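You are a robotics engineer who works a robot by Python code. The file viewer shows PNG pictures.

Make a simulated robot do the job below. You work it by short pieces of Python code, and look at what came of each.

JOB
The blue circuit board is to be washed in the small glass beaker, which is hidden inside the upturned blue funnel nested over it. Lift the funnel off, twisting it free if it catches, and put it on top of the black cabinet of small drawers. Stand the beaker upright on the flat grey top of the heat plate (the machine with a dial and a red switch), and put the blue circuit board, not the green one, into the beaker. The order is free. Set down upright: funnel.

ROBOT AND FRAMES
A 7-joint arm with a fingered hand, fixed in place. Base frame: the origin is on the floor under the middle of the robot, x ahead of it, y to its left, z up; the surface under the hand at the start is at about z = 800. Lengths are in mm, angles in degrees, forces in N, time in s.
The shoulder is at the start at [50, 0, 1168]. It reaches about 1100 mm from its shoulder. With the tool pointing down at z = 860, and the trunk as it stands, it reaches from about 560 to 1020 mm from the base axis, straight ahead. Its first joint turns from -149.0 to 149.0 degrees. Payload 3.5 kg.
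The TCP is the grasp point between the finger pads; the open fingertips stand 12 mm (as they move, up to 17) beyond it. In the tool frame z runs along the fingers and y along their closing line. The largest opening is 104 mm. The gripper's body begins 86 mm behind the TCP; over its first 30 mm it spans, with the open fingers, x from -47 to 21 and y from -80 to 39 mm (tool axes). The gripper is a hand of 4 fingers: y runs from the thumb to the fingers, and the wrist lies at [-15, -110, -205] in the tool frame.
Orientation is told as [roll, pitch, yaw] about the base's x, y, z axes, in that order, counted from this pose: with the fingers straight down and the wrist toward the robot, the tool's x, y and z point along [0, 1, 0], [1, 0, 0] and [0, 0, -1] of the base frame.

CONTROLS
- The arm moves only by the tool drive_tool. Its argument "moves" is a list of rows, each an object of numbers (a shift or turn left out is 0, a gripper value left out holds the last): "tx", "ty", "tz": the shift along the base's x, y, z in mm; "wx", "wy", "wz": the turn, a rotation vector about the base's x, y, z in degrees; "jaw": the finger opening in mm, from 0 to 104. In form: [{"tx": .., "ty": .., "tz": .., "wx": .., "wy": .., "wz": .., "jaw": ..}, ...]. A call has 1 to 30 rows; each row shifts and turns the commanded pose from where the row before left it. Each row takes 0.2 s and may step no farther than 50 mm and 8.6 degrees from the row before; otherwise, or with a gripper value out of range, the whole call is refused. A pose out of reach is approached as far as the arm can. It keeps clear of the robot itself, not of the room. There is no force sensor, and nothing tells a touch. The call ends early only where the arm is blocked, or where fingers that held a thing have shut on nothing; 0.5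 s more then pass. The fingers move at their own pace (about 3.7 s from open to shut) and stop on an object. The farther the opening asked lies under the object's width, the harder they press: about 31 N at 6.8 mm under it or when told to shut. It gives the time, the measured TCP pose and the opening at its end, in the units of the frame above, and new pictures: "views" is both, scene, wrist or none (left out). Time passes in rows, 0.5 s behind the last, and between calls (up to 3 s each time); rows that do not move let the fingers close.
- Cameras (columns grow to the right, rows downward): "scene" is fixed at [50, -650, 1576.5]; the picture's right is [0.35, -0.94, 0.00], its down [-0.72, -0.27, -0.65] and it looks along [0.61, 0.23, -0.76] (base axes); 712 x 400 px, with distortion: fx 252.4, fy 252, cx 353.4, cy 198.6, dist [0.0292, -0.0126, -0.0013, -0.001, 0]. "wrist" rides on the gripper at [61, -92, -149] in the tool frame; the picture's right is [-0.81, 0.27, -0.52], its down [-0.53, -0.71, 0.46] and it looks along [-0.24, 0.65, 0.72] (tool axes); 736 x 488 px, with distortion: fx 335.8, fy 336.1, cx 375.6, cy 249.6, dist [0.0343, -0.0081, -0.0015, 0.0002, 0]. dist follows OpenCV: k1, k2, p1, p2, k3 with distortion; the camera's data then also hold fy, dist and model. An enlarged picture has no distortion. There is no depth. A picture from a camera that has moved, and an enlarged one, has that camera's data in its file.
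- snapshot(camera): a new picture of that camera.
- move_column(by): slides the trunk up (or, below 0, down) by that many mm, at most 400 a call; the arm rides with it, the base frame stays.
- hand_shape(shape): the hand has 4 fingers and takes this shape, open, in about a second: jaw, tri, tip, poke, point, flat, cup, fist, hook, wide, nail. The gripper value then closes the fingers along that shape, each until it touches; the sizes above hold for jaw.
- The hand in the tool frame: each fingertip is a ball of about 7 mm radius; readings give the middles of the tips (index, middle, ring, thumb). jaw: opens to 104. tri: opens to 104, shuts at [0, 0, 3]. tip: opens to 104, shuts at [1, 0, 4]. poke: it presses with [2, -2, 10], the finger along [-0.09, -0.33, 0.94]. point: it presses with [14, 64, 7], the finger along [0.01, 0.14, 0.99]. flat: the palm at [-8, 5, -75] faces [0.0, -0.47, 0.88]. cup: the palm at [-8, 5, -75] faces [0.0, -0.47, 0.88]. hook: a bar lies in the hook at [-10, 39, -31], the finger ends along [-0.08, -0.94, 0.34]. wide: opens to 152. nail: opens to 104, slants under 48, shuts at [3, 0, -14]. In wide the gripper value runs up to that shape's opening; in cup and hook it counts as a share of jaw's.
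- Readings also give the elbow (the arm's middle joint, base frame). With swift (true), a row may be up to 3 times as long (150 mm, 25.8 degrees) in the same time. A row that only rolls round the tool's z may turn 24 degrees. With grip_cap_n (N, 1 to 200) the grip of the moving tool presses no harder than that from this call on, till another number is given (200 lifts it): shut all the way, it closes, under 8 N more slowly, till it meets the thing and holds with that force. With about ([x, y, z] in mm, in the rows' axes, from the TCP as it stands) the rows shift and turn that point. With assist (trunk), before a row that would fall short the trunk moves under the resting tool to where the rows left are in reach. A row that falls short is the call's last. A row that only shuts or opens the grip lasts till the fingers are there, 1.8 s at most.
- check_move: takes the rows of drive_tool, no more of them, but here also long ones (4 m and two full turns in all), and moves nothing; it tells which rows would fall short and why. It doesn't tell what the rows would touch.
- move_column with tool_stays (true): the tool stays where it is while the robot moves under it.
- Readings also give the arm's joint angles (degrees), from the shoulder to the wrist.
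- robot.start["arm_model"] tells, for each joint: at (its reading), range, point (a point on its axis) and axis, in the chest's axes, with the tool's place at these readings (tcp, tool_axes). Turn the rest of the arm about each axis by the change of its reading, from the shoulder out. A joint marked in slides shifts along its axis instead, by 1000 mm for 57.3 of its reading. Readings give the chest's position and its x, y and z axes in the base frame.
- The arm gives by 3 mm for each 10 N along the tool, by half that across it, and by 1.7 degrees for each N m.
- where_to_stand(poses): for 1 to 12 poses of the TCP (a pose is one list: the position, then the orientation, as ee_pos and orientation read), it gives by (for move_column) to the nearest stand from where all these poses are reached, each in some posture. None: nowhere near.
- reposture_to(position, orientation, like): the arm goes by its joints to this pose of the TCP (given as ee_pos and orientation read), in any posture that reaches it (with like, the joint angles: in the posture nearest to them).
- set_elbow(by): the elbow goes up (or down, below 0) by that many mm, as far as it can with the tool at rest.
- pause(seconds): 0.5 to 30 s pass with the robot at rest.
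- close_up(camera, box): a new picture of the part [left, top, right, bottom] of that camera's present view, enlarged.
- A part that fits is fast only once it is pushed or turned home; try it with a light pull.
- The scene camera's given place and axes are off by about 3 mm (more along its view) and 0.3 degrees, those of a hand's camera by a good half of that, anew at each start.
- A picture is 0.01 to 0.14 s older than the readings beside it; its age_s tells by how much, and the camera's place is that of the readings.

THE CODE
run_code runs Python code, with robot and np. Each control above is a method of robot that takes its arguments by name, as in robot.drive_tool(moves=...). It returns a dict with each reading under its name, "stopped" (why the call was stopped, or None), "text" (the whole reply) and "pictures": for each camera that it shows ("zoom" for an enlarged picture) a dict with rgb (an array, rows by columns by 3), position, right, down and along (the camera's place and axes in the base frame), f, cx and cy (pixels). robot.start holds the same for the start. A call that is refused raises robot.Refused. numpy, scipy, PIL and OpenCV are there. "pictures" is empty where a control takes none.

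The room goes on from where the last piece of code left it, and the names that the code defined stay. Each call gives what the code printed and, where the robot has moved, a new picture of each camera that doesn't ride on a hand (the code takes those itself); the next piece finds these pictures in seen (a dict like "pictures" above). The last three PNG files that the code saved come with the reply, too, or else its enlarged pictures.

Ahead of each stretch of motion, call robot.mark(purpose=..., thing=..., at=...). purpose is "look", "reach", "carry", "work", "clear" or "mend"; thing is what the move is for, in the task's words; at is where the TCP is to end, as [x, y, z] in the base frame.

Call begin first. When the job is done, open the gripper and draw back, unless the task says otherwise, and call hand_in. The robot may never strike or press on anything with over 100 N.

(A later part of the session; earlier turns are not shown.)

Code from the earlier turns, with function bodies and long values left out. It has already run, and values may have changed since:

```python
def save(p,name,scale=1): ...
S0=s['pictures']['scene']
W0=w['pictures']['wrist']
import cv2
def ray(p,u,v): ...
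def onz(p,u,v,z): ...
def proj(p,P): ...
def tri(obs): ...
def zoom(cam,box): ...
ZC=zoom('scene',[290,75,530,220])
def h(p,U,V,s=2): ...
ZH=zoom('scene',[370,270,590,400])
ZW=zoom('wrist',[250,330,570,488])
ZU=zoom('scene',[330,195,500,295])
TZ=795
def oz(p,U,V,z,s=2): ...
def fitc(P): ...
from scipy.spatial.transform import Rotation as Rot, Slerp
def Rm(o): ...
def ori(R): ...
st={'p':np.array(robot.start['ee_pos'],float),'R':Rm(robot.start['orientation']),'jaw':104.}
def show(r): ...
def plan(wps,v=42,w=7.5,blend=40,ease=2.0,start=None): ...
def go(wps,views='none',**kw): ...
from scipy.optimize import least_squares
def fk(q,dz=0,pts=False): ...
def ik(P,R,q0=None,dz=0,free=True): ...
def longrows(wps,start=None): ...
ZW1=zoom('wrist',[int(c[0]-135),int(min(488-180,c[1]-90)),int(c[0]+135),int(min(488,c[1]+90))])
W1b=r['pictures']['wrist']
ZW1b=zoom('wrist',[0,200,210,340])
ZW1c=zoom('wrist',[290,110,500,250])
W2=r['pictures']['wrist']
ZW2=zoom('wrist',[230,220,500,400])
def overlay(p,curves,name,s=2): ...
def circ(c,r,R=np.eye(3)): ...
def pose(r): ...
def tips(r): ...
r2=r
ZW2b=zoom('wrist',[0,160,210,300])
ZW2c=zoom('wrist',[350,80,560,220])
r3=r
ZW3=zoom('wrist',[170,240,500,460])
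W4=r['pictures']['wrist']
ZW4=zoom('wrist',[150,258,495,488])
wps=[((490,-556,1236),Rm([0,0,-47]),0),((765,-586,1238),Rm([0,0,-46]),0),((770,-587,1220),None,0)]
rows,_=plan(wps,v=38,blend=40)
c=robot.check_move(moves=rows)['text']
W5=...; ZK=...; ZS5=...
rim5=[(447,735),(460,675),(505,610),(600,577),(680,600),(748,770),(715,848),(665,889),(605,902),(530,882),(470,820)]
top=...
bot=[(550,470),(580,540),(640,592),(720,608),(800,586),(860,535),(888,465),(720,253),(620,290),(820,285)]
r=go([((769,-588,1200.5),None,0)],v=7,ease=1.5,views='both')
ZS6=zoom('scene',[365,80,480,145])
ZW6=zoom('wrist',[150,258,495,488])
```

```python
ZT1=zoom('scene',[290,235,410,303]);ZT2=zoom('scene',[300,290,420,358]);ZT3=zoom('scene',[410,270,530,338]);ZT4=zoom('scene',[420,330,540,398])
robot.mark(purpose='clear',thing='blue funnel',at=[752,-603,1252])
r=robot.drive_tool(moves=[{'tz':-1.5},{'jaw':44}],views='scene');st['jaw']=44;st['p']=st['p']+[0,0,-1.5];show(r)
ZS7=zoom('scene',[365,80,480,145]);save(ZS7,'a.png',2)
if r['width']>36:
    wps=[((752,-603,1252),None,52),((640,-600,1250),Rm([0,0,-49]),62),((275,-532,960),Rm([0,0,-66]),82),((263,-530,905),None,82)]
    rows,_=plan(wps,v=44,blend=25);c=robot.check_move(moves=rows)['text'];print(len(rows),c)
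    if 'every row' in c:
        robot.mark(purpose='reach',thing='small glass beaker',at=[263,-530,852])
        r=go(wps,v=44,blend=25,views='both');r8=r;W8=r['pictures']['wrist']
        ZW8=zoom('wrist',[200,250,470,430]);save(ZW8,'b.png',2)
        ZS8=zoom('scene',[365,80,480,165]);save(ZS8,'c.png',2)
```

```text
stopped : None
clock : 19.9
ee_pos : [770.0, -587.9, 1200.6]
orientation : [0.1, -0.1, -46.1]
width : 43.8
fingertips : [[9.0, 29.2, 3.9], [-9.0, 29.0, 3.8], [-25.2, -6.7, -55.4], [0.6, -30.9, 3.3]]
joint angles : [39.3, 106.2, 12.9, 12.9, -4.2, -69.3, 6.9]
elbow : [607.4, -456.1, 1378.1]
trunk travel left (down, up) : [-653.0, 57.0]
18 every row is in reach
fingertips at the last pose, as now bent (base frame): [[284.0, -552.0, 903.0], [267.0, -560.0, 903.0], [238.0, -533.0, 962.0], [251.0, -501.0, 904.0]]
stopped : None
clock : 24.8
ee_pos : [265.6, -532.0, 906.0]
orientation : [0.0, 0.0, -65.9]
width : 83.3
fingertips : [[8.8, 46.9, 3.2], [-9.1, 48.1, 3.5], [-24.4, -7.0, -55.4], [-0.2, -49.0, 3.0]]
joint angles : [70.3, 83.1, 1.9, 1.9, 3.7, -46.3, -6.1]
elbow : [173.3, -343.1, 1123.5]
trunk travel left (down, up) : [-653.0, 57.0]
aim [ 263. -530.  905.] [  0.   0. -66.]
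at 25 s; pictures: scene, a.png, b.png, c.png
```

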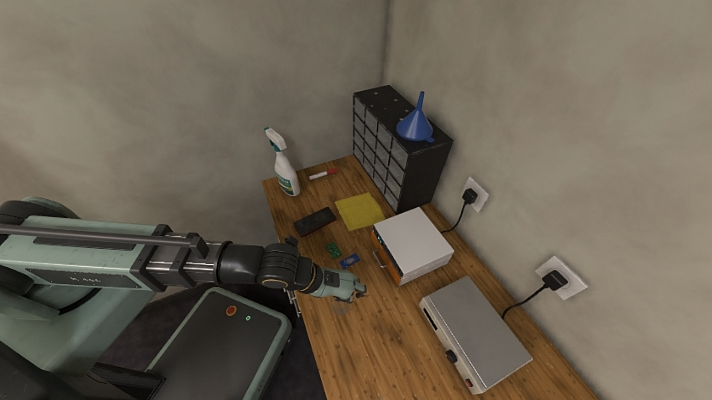

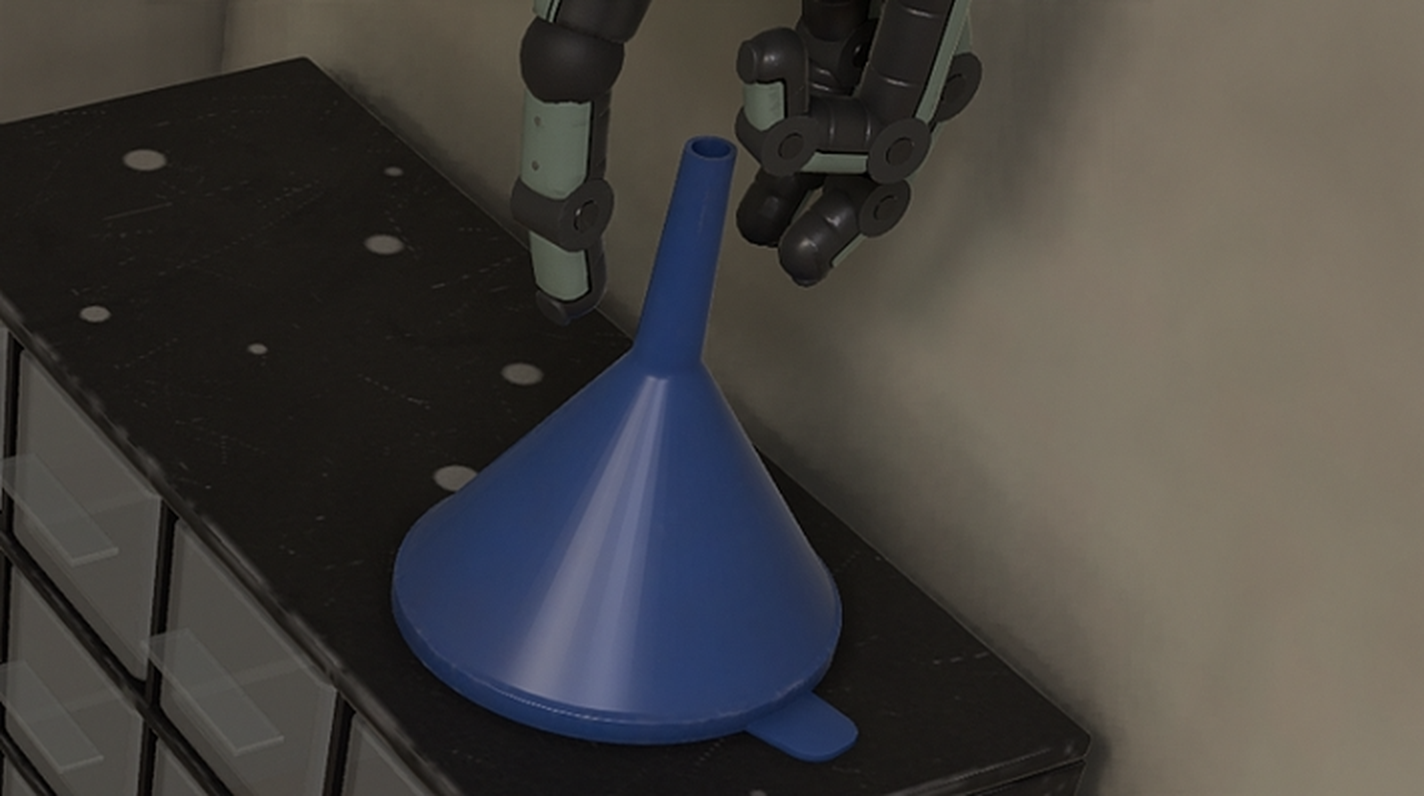

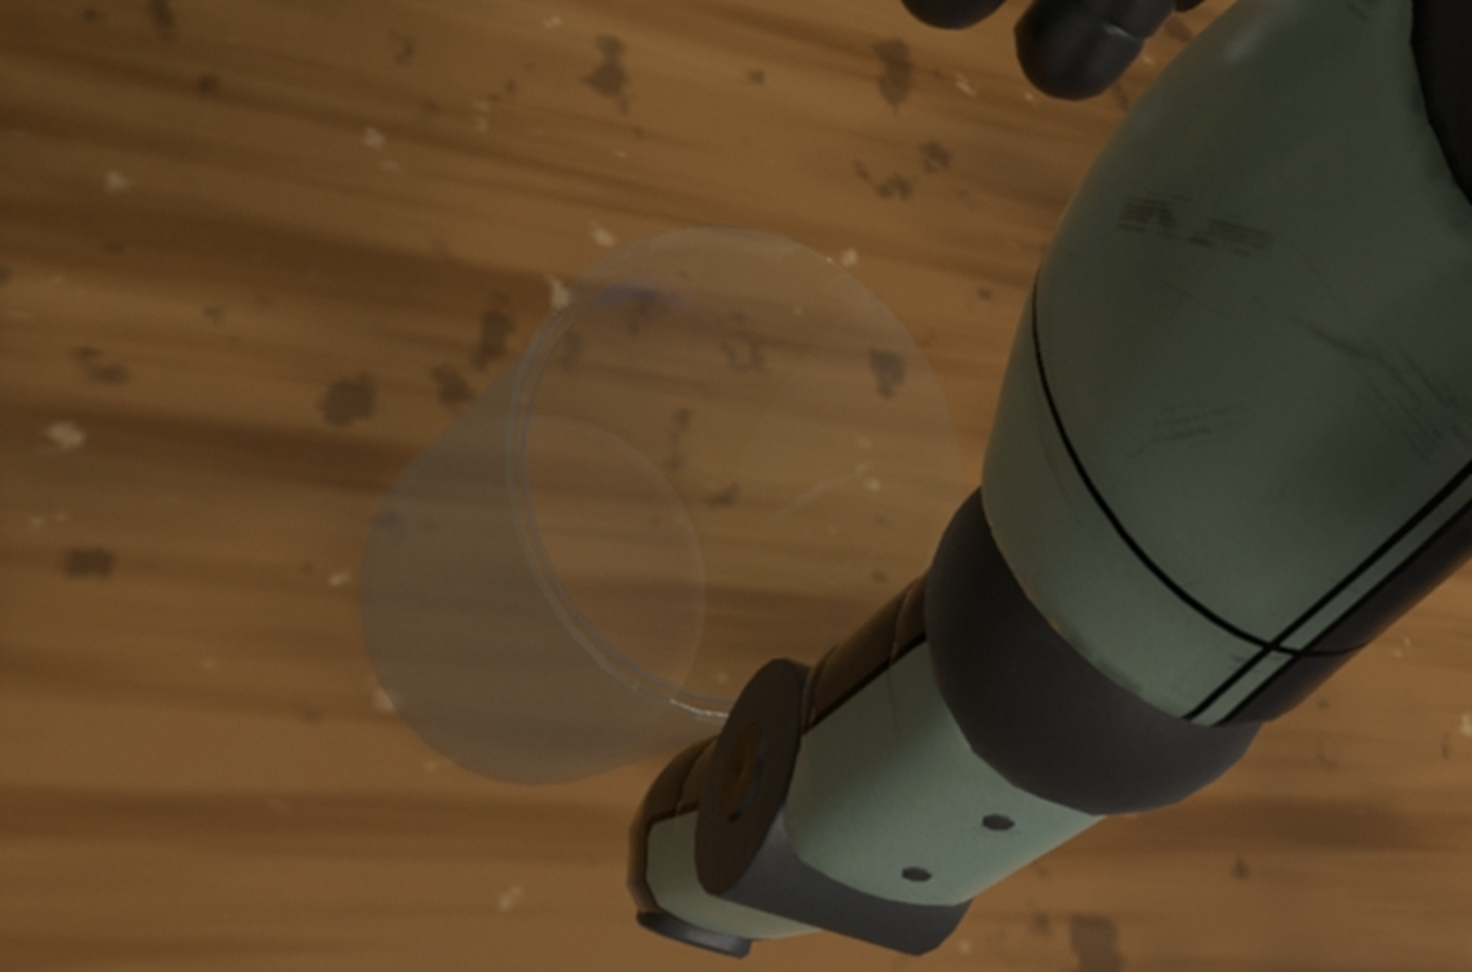

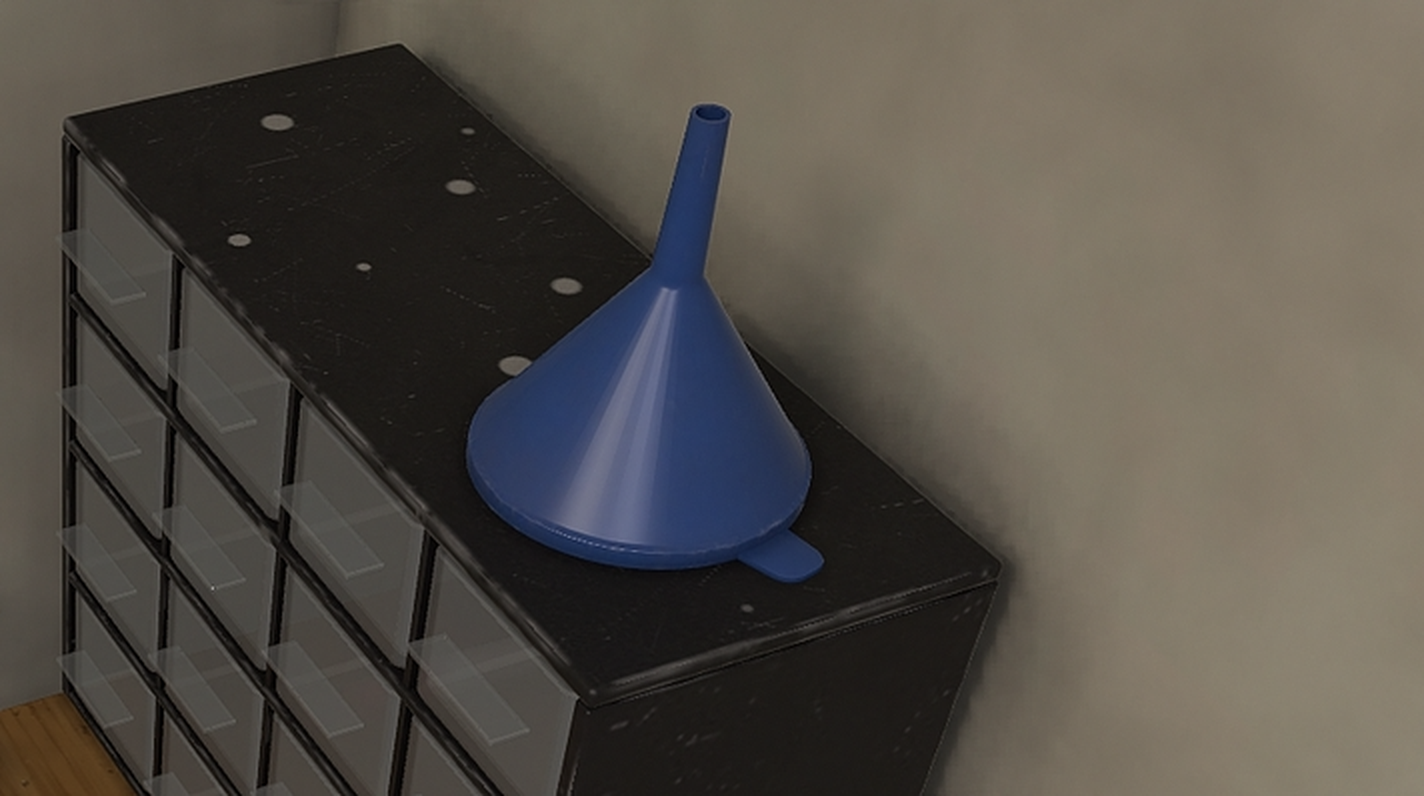

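```python
ZW8b=zoom('wrist',[0,150,240,310]);ZW8c=zoom('wrist',[320,60,560,220])
def rect(p,z,x0=170,x1=520,y0=-740,y1=-380,res=.5):
    xs=np.arange(x0,x1,res);ys=np.arange(y0,y1,res);X,Y=np.meshgrid(xs,ys)
    P=np.c_[X.ravel(),Y.ravel(),np.full(X.size,z)]-p['position']
    zc=P@p['along'];x=P@p['right']/zc;y=P@p['down']/zc
    if p.get('dist') is not None:
        k1,k2,p1,p2,k3=p['dist'];r2=x*x+y*y;k=1+k1*r2+k2*r2*r2
        bad=r2>2.6
        x,y=x*k+2*p1*x*y+p2*(r2+2*x*x),y*k+p1*(r2+2*y*y)+2*p2*x*y;x[bad]=99
    u=(x*p['f']+p['cx']).reshape(X.shape).astype('f4');v=(y*p.get('fy',p['f'])+p['cy']).reshape(X.shape).astype('f4')
    im=cv2.remap(p['rgb'],u,v,cv2.INTER_LINEAR).astype('f4')
    wood=(im[...,0]>im[...,2]*1.45)&(im[...,0]>im[...,1]*1.15)&(im[...,0]<im[...,1]*1.85)&(im[...,0]>35)
    g=np.log(im.sum(2)+10);g=cv2.GaussianBlur(g,(0,0),1.5)-cv2.GaussianBlur(g,(0,0),8)
    return g,wood,(x0,y0,res)
def match(pa,pb,z=796,hw=24,sr=16):
    ga,ma,(x0,y0,res)=rect(pa,z);gb,mb,_=rect(pb,z);out=[]
    m=(cv2.blur((ma&mb).astype('f4'),(2*hw+25,2*hw+25))>.97).astype('u1')
    pts=cv2.goodFeaturesToTrack(ga,25,.05,40,mask=m,blockSize=15)
    if pts is None: return out
    for x,y in pts[:,0].astype(int):
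        if min(x,y)<hw+sr or x+hw+sr>=ga.shape[1] or y+hw+sr>=ga.shape[0]: continue
        c=cv2.matchTemplate(gb[y-hw-sr:y+hw+sr+1,x-hw-sr:x+hw+sr+1],ga[y-hw:y+hw+1,x-hw:x+hw+1],cv2.TM_CCOEFF_NORMED)
        j,i=np.unravel_index(c.argmax(),c.shape)
        if c.max()<.8 or min(i,j)==0 or max(i,j)==2*sr: continue
        dx=i-sr+.5*(c[j,i-1]-c[j,i+1])/(c[j,i-1]-2*c[j,i]+c[j,i+1]);dy=j-sr+.5*(c[j-1,i]-c[j+1,i])/(c[j-1,i]-2*c[j,i]+c[j+1,i])
        out.append(((pa,*proj(pa,[x0+x*res,y0+y*res,z])[0]),(pb,*proj(pb,[x0+(x+dx)*res,y0+(y+dy)*res,z])[0])))
    return out
M=[]
def addm(k,pics,scenes):
    for pb in pics:
        for pa in scenes:
            m=match(pa,pb);M.extend([(k,a,b,'T') for a,b in m]);print(k,len(m),end='; ')
addm(0,[ZW1,ZW1b,W1b],[ZT1,ZT2]);addm(1,[ZW2,ZW2b,W2],[ZT1,ZT2]);addm(2,[ZW4,W4],[ZT1,ZT2]);addm(3,[ZW8,ZW8b,W8],[ZT1,ZT2])
for a,b in [((504,79),(130,308)),((497,132),(181,408)),((406,208),(139,599)),((768,530),(747,841))]: M.append((4,h(ZS5,*a),h(W5,*b),'C'))
for a,b in [((697,194),(392,522)),((668,241),(418,666))]: M.append((4,h(ZC,*a),h(W5,*b),'C'))
M.append((5,h(ZU,76,57),h(ZW,119,548),'T'));M.append((5,h(ZU,479,190),h(ZW,597,799),'T'));M.append((5,h(ZC,402,433),h(W0,655,516),'T'));M.append((5,h(S0,524,362),h(W0,112,603),'T'))
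def cam(p): return np.array([p['right'],p['down'],p['along']]).T
def corr(p,e):
    q=dict(p);C=cam(p);q['position']=p['position']+C@e[:3];C=C@Rot.from_rotvec(e[3:],degrees=True).as_matrix();q['right'],q['down'],q['along']=C.T;return q
TIPOBS=[(ZW2,tips(r2)[0],(733,285)),(ZW3,tips(r3)[0],(820,262)),(ZW8,tips(r8)[1],(1075,42))]
def calib():
    global eS,eW,eK,TZ,CZ
    n=max(m[0] for m in M)+1;K=np.array([m[0] for m in M]);isC=np.array([m[3]=='C' for m in M])
    def prep(i): return (np.array([m[i][0]['position'] for m in M]),np.array([cam(m[i][0]) for m in M]),np.array([cam(m[i][0]).T@ray(*m[i])[1] for m in M]))
    A,Bq=prep(1),prep(2)
    def hit(D,E,z):
        o=D[0]+np.einsum('nij,nj->ni',D[1],E[:,:3]);d=np.einsum('nij,nj->ni',D[1],Rot.from_rotvec(E[:,3:],degrees=True).apply(D[2]))
        return (o+d*((z-o[:,2])/d[:,2])[:,None])[:,:2]
    sg=np.where(K==5,3,np.where(K==4,1.,.4))[:,None]
    def f(x,ret=False):
        eS,eW,eK=x[:6],x[6:12],x[14:].reshape(n,6);z=np.where(isC,1096+x[13],796+x[12])
        d=hit(A,np.tile(eS,(len(M),1)),z)-hit(Bq,eW+eK[K],z)
        if ret: return d
        t=np.concatenate([((proj(corr(p,eW),P)[0]+.5)*2-.5-np.array(q))/10 for p,P,q in TIPOBS])
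        return np.r_[(d/sg).ravel(),t,eS/[2,2,4,.2,.2,.2],eW/[1.2,1.2,2,.15,.15,.15],(eK/[.7,.7,.7,.08,.08,.08]).ravel()]
    s=least_squares(f,np.zeros(14+6*n),loss='soft_l1',f_scale=2);x=s.x
    eS,eW,eK=x[:6],x[6:12],x[14:].reshape(n,6);TZ=796+x[12];CZ=1096+x[13]
    sd=np.sqrt(np.diag(np.linalg.inv(s.jac.T@s.jac)))
    with np.printoptions(precision=2): print('\nS',eS,'W',eW,'TZ',TZ,sd[12],'CZ',CZ,'\n',eK,'res',np.median(np.abs(f(x,True))))
calib()
top8=[(507,440),(530,340),(600,265),(715,226),(830,258),(920,350),(960,470),(530,565),(590,655),(700,716)]
bot8=[(360,600),(385,495),(390,700),(450,760),(535,783),(705,595),(680,498),(620,438)]
for z in (862,866,870): print(z,fitc([oz(corr(ZK,eS),*q,z) for q in top]),fitc([oz(corr(ZW8,eW+eK[3]),*q,z) for q in top8]))
print(fitc([oz(corr(ZK,eS),*q,TZ+1) for q in bot]),fitc([oz(corr(ZW8,eW+eK[3]),*q,TZ+1) for q in bot8]))
print('plate',tri([h(corr(ZH,eS),398,163),h(corr(ZW2c,eW+eK[1]),578,616)]),tri([h(corr(ZH,eS),640,42),h(corr(ZW2c,eW+eK[1]),547,125),h(corr(ZW1c,eW+eK[0]),779,194)]))
save(ZW8c,'a.png',2);save(ZT3,'b.png',2)
```

```text
0 4; 0 5; 0 2; 0 0; 0 22; 0 9; 1 3; 1 1; 1 1; 1 0; 1 22; 1 2; 2 4; 2 0; 2 18; 2 1; 3 3; 3 6; 3 4; 3 0; 3 20; 3 12; 
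S [-0.67 -0.02  0.1   0.08  0.04 -0.23] W [ 0.73  1.24  0.41 -0.05  0.25 -0.15] TZ 799.1925808984512 1.7307463368212155 CZ 1100.8273044619855 
 [[-0.41 -0.43  0.1   0.04 -0.02 -0.05]
 [ 0.03  0.42  0.15 -0.07  0.01  0.  ]
 [ 0.06  0.24  0.42  0.01  0.02 -0.04]
 [ 0.56 -0.16 -1.13 -0.    0.04  0.06]
 [ 0.08 -0.02  0.12  0.01  0.01 -0.  ]
 [-0.09 -0.01  0.23  0.01 -0.01 -0.01]] res 0.11141054034251852
862 (array([ 264. , -530.3]), np.float64(29.010479960020056), np.float64(0.394153005892818)) (array([ 261.7, -533.9]), np.float64(29.517158874196387), np.float64(0.44178704030959537))
866 (array([ 262.8, -530.9]), np.float64(28.848056744122218), np.float64(0.3919462310032138)) (array([ 262.1, -531.6]), np.float64(28.9066518493709), np.float64(0.43264950464268637))
870 (array([ 261.6, -531.6]), np.float64(28.685633528217963), np.float64(0.38973945610788974)) (array([ 262.5, -529.3]), np.float64(28.296144824559846), np.float64(0.4235119689904998))
(array([ 262.4, -531. ]), np.float64(25.42172797215394), np.float64(0.3628329066055258)) (array([ 262.3, -531. ]), np.float64(25.449177854769783), np.float64(0.21010474468934603))
plate (array([ 351.2, -756.2,  876.2]), [0.5, 0.5]) (array([ 448.4, -852.6,  876.6]), [0.5, 0.2, 0.3])
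at 25 s; pictures: a.png, b.png
```

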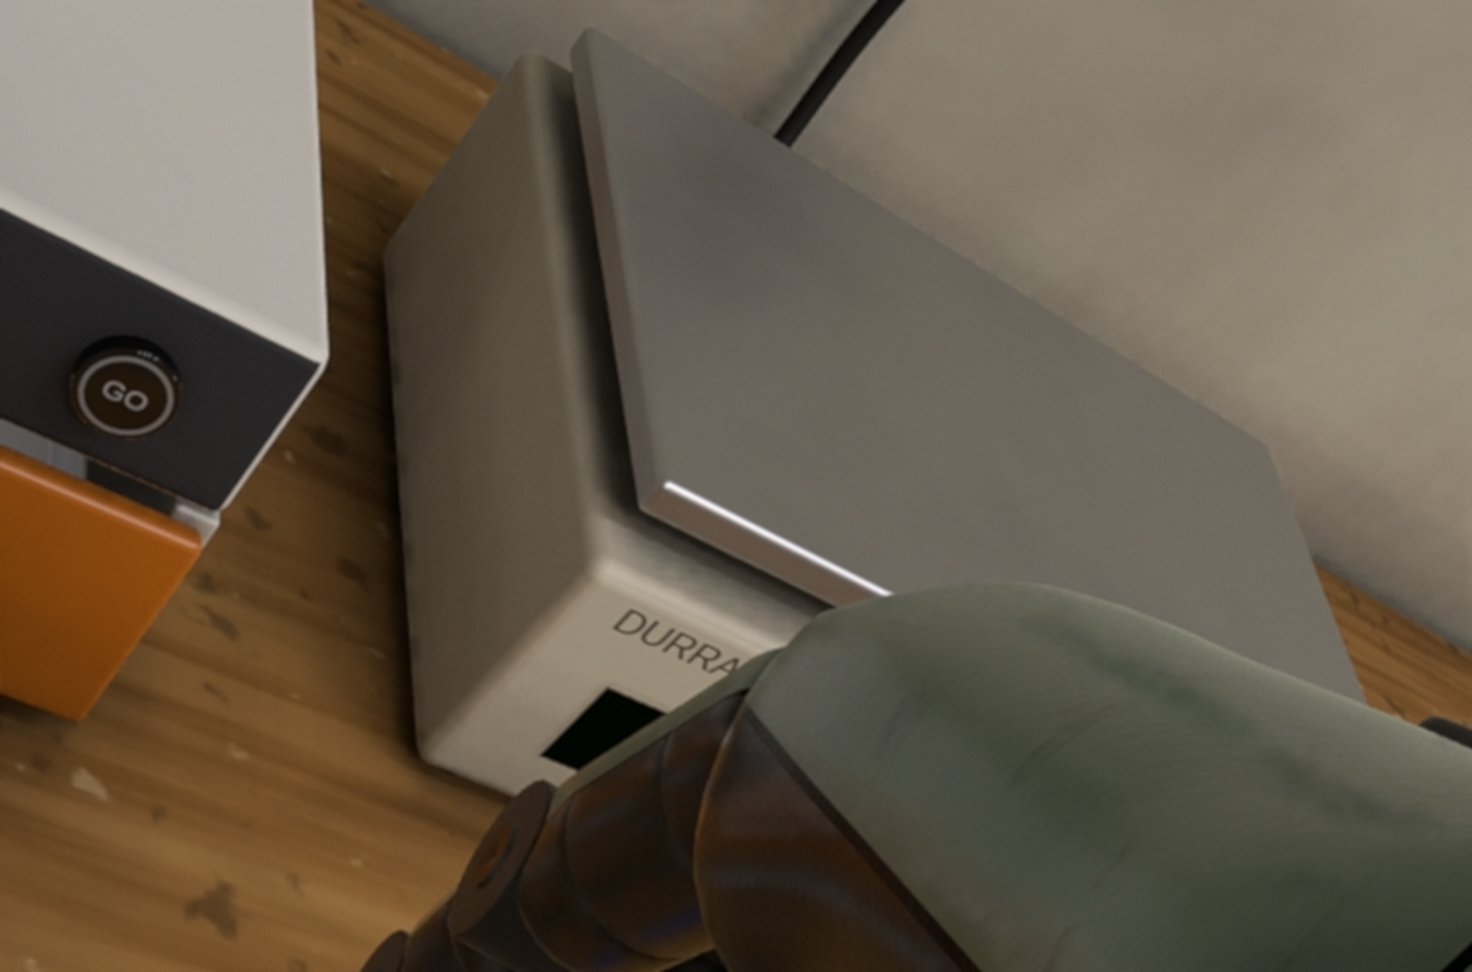

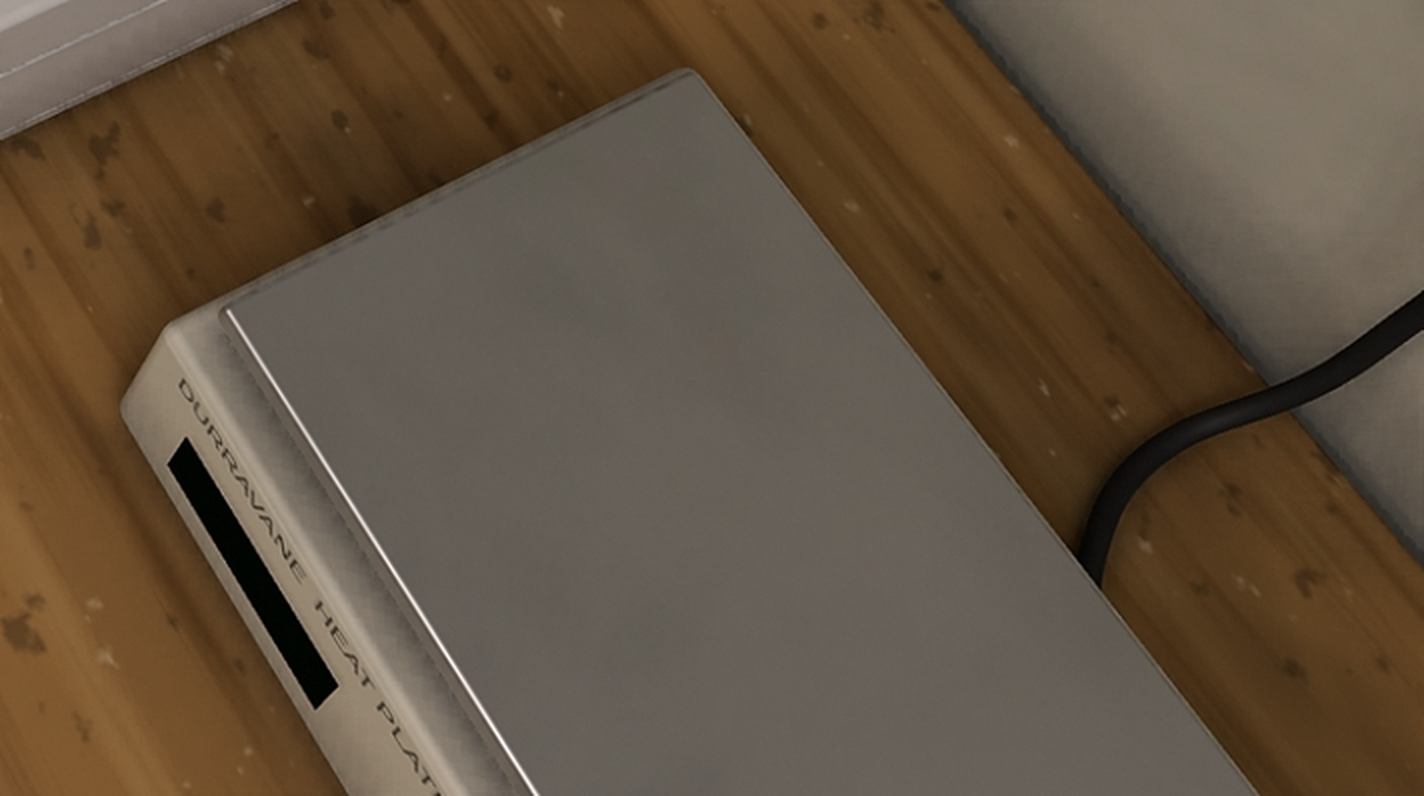

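```python
PC=np.array([oz(corr(ZH,eS),*q,876.5) for q in [(398,163),(640,42),(1028,535),(750,718)]]);print(PC,PC.mean(0))
robot.mark(purpose='reach',thing='small glass beaker',at=[262,-531,851])
r=go([((261.3,-531,885),None,80),((261.3,-531,850),None,72)],v=20,blend=10,ease=1.5,views='wrist');r9=r
ZW9=zoom('wrist',[200,230,500,430])
overlay(corr(ZW9,eW),[(t,'red') for t in tips(r)]+[(circ([262.3,-531,867],28.8),'yellow'),(circ([262.3,-531,800],25.4),'yellow')],'a.png')
if np.linalg.norm(np.array(r['ee_pos'][:2])-[262.3,-531])<3:
    r=robot.drive_tool(moves=[{'jaw':40}],grip_cap_n=10,views='wrist');st['jaw']=40;show(r);r10=r
    ZW10=zoom('wrist',[200,230,500,430])
    overlay(corr(ZW10,eW),[(t,'red') for t in tips(r)]+[(circ([262.3,-531,867],28.8),'yellow'),(circ([262.3,-531,800],25.4),'yellow')],'b.png')
```

```text
[[  351.6  -756.1   876.5]
 [  448.   -852.6   876.5]
 [  295.2 -1008.8   876.5]
 [  197.2  -910.2   876.5]] [ 323.  -882.   876.5]
stopped : None
clock : 26.4
ee_pos : [263.0, -529.2, 851.6]
orientation : [0.1, 0.0, -65.9]
width : 72.9
fingertips : [[7.9, 42.9, 4.3], [-9.4, 43.1, 4.7], [-24.4, -7.0, -55.4], [-0.2, -44.2, 3.0]]
joint angles : [70.5, 76.5, 2.2, 2.2, 4.4, -39.7, -7.1]
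elbow : [172.2, -343.5, 1083.3]
trunk travel left (down, up) : [-653.0, 57.0]
aim [ 261.3 -531.   850. ] [  0.   0. -66.]
stopped : None
clock : 28.1
ee_pos : [263.1, -529.3, 851.7]
orientation : [0.1, 0.0, -65.9]
width : 47.8
fingertips : [[8.8, 29.3, 4.2], [-9.4, 30.3, 3.9], [-25.2, -6.8, -62.2], [0.3, -33.6, 3.2]]
joint angles : [70.5, 76.6, 2.2, 2.2, 4.4, -39.7, -7.1]
elbow : [172.2, -343.5, 1083.3]
trunk travel left (down, up) : [-653.0, 57.0]
at 28 s; pictures: scene, a.png, b.png
```

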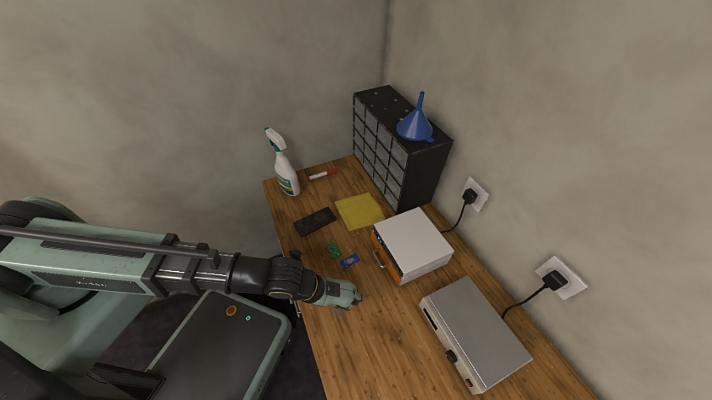

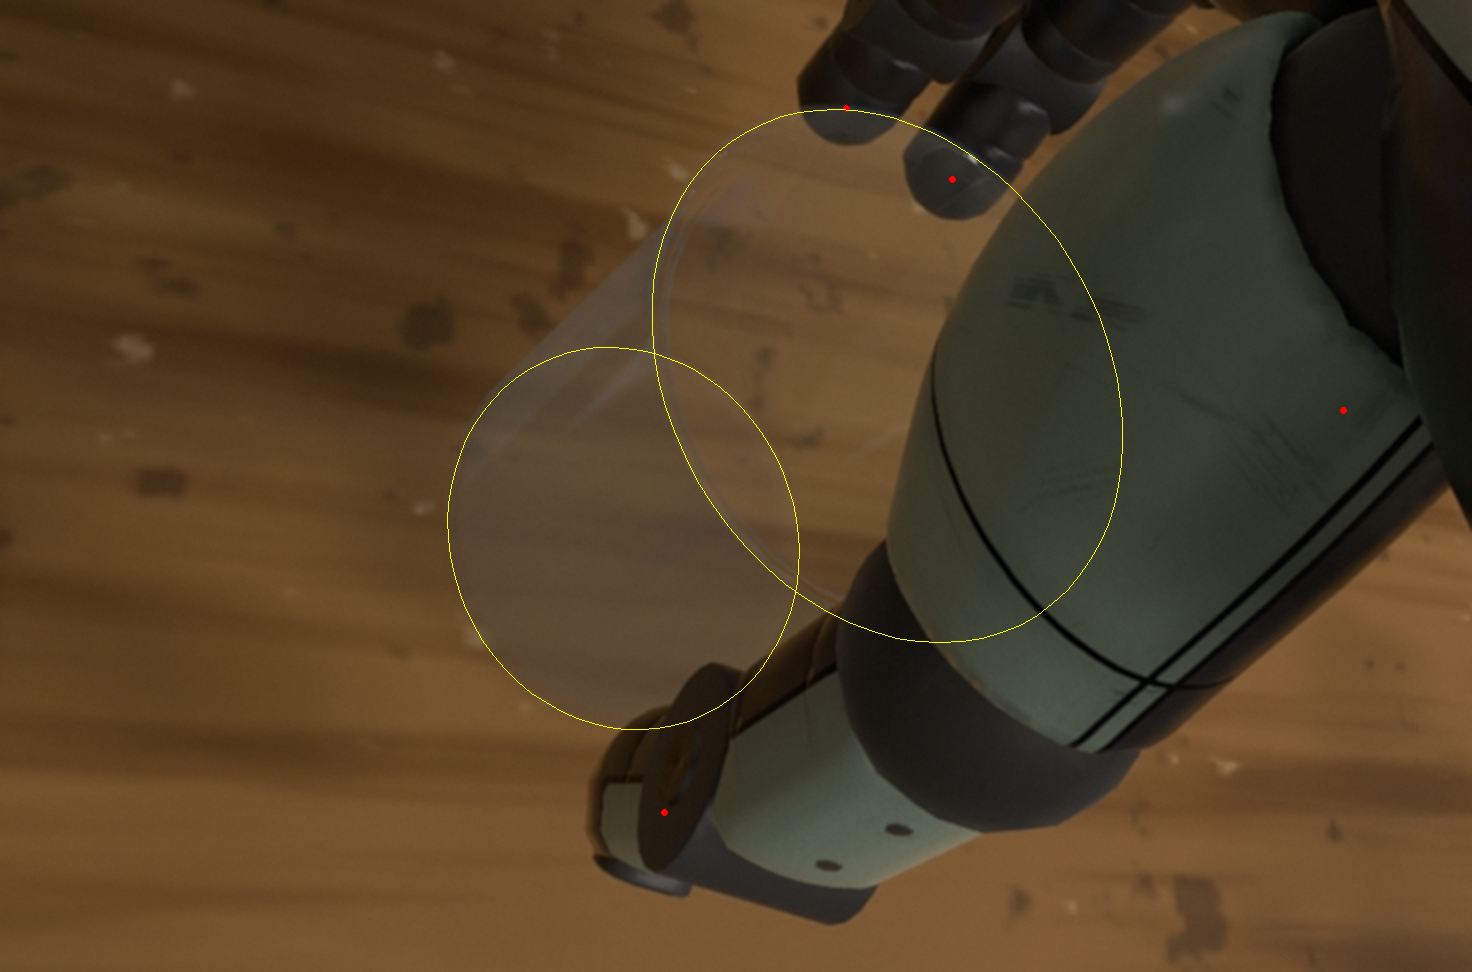

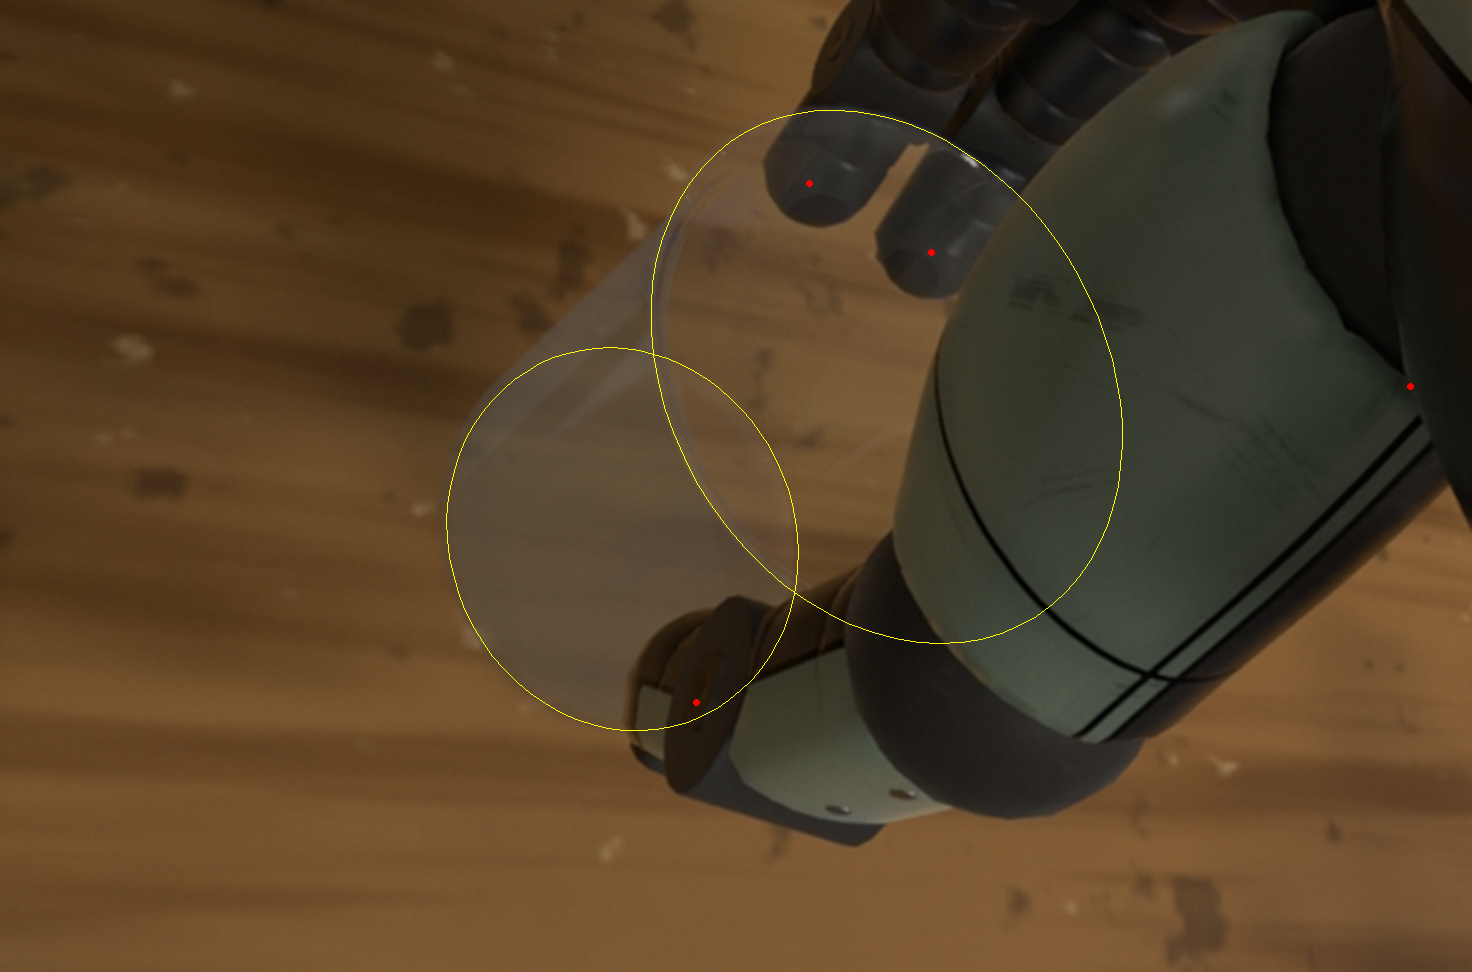

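```python
def Rins(yaw,tilt): return Rm([0,0,yaw])@Rot.from_rotvec([0,-tilt,0],degrees=True).as_matrix()
qp=ik(np.array([400,-497,850]),Rm([0,0,-127.6]))[0];ok=False
for yaw in (-45,-60,-75,-90):
    q=qp.copy();Ra=Rm([0,0,-127.6]);Rb=Rins(yaw,75);sl=Slerp([0,1],Rot.from_matrix([Ra,Rb]));Q=[]
    for t in np.linspace(0,1,6):
        q=ik(np.array([400,-497,900])*(1-t)+t*np.array([320,-880,1010]),sl(t).as_matrix(),q)[0];Q.append(q[4:])
    w=robot.where_to_stand(poses=[[320,-880,958]+list(ori(Rb))])['text']
    print(yaw,Rb[:,0],q,np.array(Q).round().tolist(),w);ok|='0.0' in w
if ok:
    robot.mark(purpose='carry',thing='small glass beaker',at=[322,-880,929])
    r=go([((262,-533,885),None,40),((282,-650,962),Rm([0,0,-68]),40),((320,-875,964),Rm([0,0,-72]),40),((321,-880,940),None,40)],v=34,blend=22,ease=2.5,views='both');r11=r
    W11=r['pictures']['wrist'];ZW11=zoom('wrist',[200,230,500,430]);p,R=pose(r)
    p10,R10=pose(r10);bt=R10.T@(np.array([262.3,-531,867])-p10);bb=R10.T@(np.array([262.3,-531,800])-p10)
    cv=[(circ(p+R@bt,28.8),'yellow'),(circ(p+R@bb,25.4),'yellow')]
    overlay(corr(ZW11,eW),[(t,'red') for t in tips(r)]+cv,'a.png')
    overlay(corr(W11,eW),cv+[(np.concatenate([np.linspace(PC[i-1],PC[i],10) for i in range(4)]),'red')],'b.png')
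    ZS11=zoom('scene',[410,270,570,360]);overlay(corr(ZS11,eS),cv,'c.png')
```

```text
-45 [ 0.2  0.2 -1. ] [ 63.6  83.1   9.9   9.9 -78.8 -33.4   3.6] [[-37.0, -81.0, 88.0], [-48.0, -78.0, 69.0], [-58.0, -72.0, 52.0], [-67.0, -62.0, 35.0], [-74.0, -49.0, 20.0], [-79.0, -33.0, 4.0]] by: -100.0
-60 [ 0.2  0.1 -1. ] [ 60.8  83.5  11.2  11.2 -79.9 -50.8   7.9] [[-37.0, -81.0, 88.0], [-46.0, -81.0, 70.0], [-56.0, -78.0, 52.0], [-65.0, -71.0, 37.0], [-73.0, -62.0, 22.0], [-80.0, -51.0, 8.0]] by: -100.0
-75 [ 0.2  0.1 -1. ] [ 59.3  83.9  12.8  12.8 -79.6 -67.   10.8] [[-37.0, -81.0, 88.0], [-45.0, -84.0, 70.0], [-54.0, -84.0, 54.0], [-63.0, -81.0, 38.0], [-71.0, -75.0, 24.0], [-80.0, -67.0, 11.0]] by: None
-90 [ 0.3  0.  -1. ] [ 58.9  84.3  14.4  14.4 -78.7 -82.2  13.4] [[-37.0, -81.0, 88.0], [-43.0, -86.0, 71.0], [-51.0, -89.0, 55.0], [-60.0, -89.0, 40.0], [-70.0, -87.0, 26.0], [-79.0, -82.0, 13.0]] by: None
stopped : None
clock : 32.3
ee_pos : [323.8, -880.4, 941.4]
orientation : [0.1, -0.1, -71.8]
width : 47.3
fingertips : [[8.8, 29.3, 4.2], [-8.8, 28.9, 4.0], [-24.9, -4.3, -65.5], [0.3, -33.6, 3.2]]
joint angles : [73.9, 88.5, 11.8, 11.8, 1.6, -51.6, -2.6]
elbow : [247.0, -684.2, 1149.2]
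trunk travel left (down, up) : [-653.0, 57.0]
aim [ 321. -880.  940.] [  0.   0. -72.]
at 32 s; pictures: scene, a.png, b.png, c.png
```

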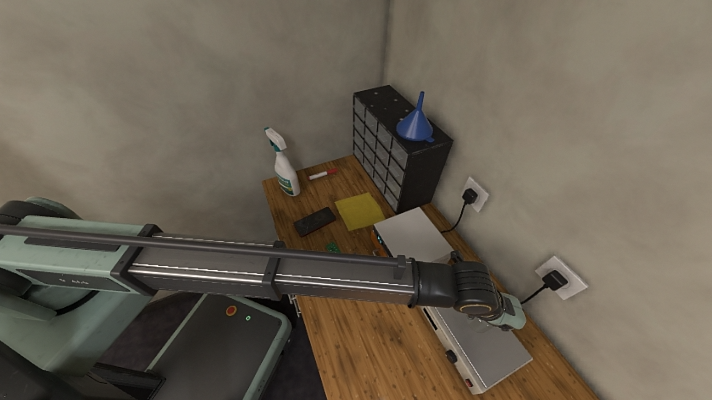

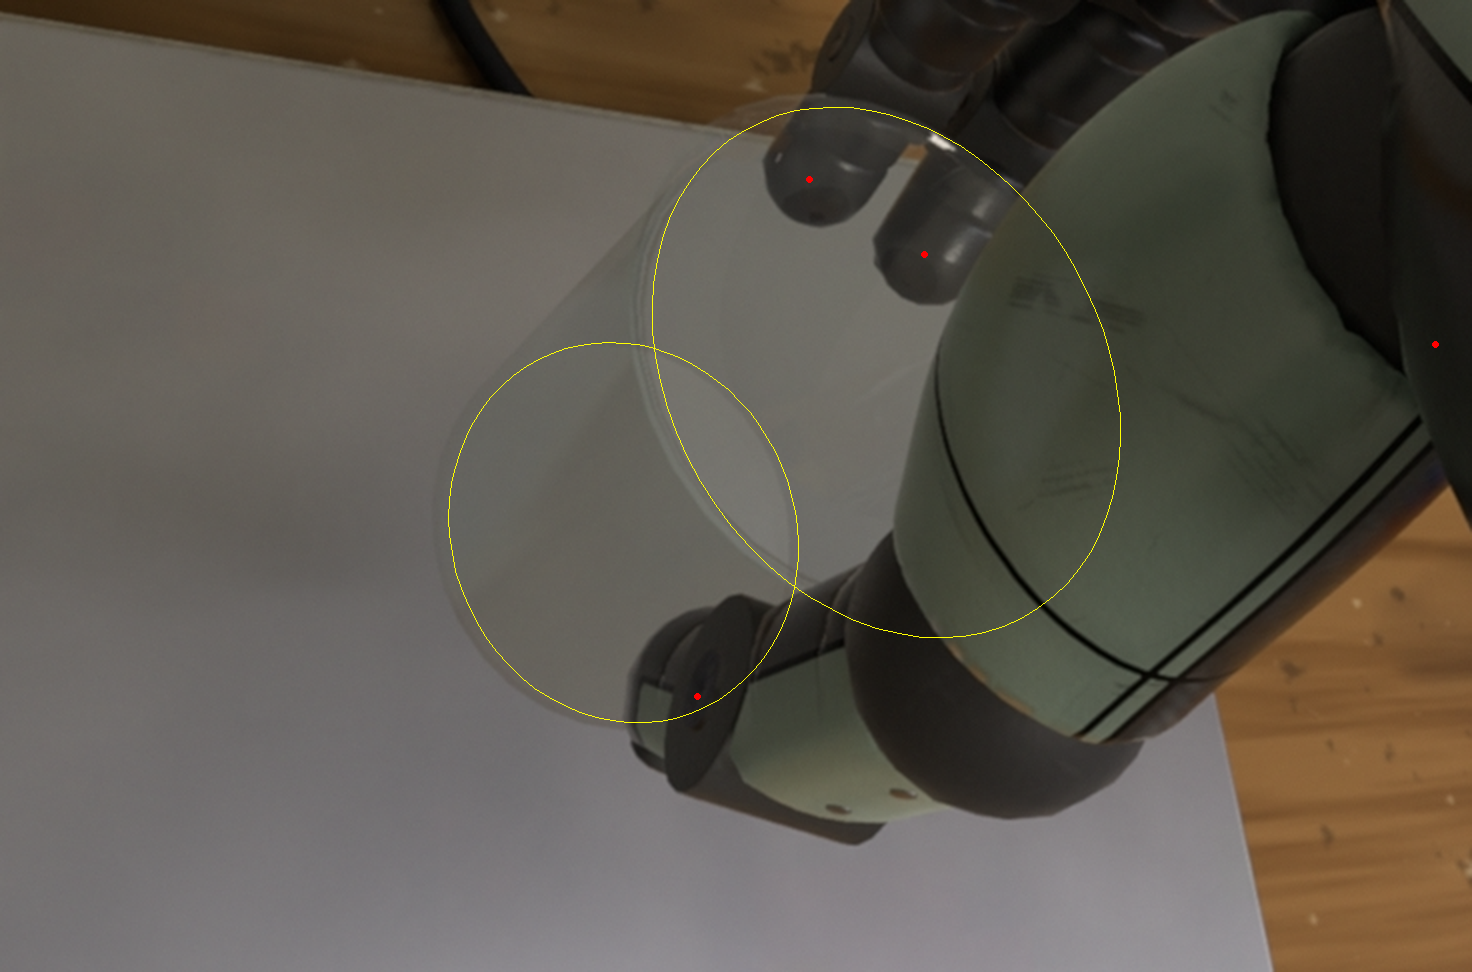

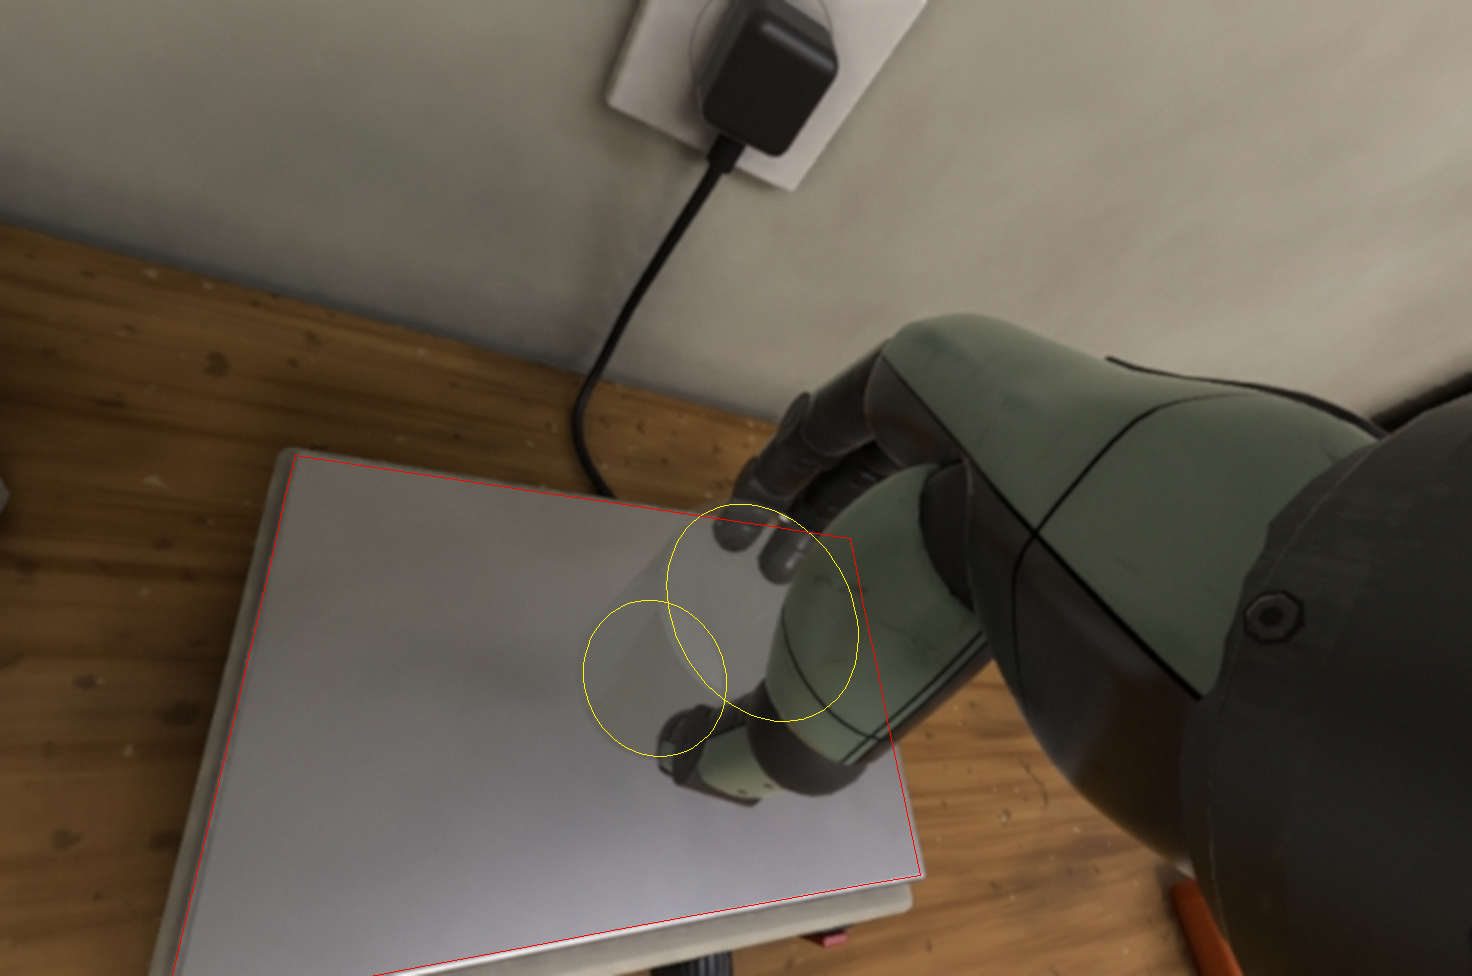

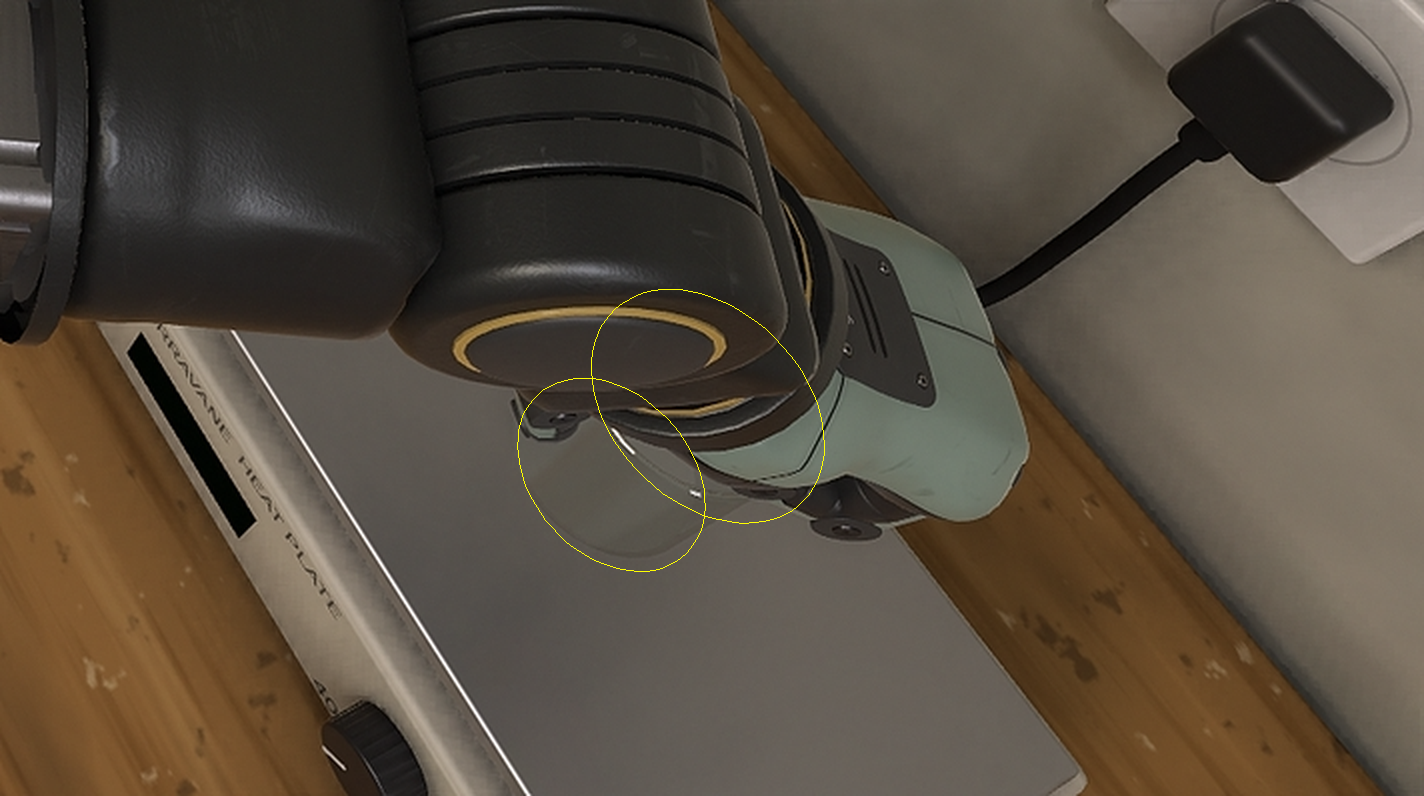

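```python
for yaw,tilt in ((-45,75),(-55,75),(-55,85),(-60,65)):
    Rb=Rins(yaw,tilt)
    wps=[((321,-880,1000),Rm([0,0,-72])),((400,-497,900),Rm([0,0,-127.6])),((400,-497,805),Rm([0,0,-127.6])),((400,-497,900),Rm([0,0,-127.6])),((320,-880,1020),Rb),((320,-880,958),Rb)]
    print(yaw,tilt,ori(Rb),robot.check_move(moves=longrows(wps))['text'])
ZW11b=zoom('wrist',[60,170,300,330]);ZW11c=zoom('wrist',[360,368,540,488]);save(ZW11b,'a.png',2);save(ZW11c,'b.png',2);save(ZT4,'c.png',2)
```

```text
-45 75 [-75.   0. -45.] every row is in reach
fingertips at the last pose, as now bent (base frame): [[341.0, -902.0, 950.0], [337.0, -905.0, 968.0], [359.0, -837.0, 1001.0], [295.0, -858.0, 959.0]]
-55 75 [-75.   0. -55.] every row is in reach
fingertips at the last pose, as now bent (base frame): [[337.0, -905.0, 950.0], [333.0, -907.0, 968.0], [366.0, -844.0, 1001.0], [299.0, -854.0, 959.0]]
-55 85 [-85.   0. -55.] every row is in reach
fingertips at the last pose, as now bent (base frame): [[336.0, -906.0, 951.0], [334.0, -906.0, 969.0], [371.0, -840.0, 991.0], [299.0, -854.0, 960.0]]
-60 65 [-65.   0. -60.] every row is in reach
fingertips at the last pose, as now bent (base frame): [[336.0, -906.0, 950.0], [329.0, -909.0, 966.0], [362.0, -852.0, 1010.0], [302.0, -852.0, 959.0]]
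at 32 s; pictures: scene, a.png, b.png, c.png
```

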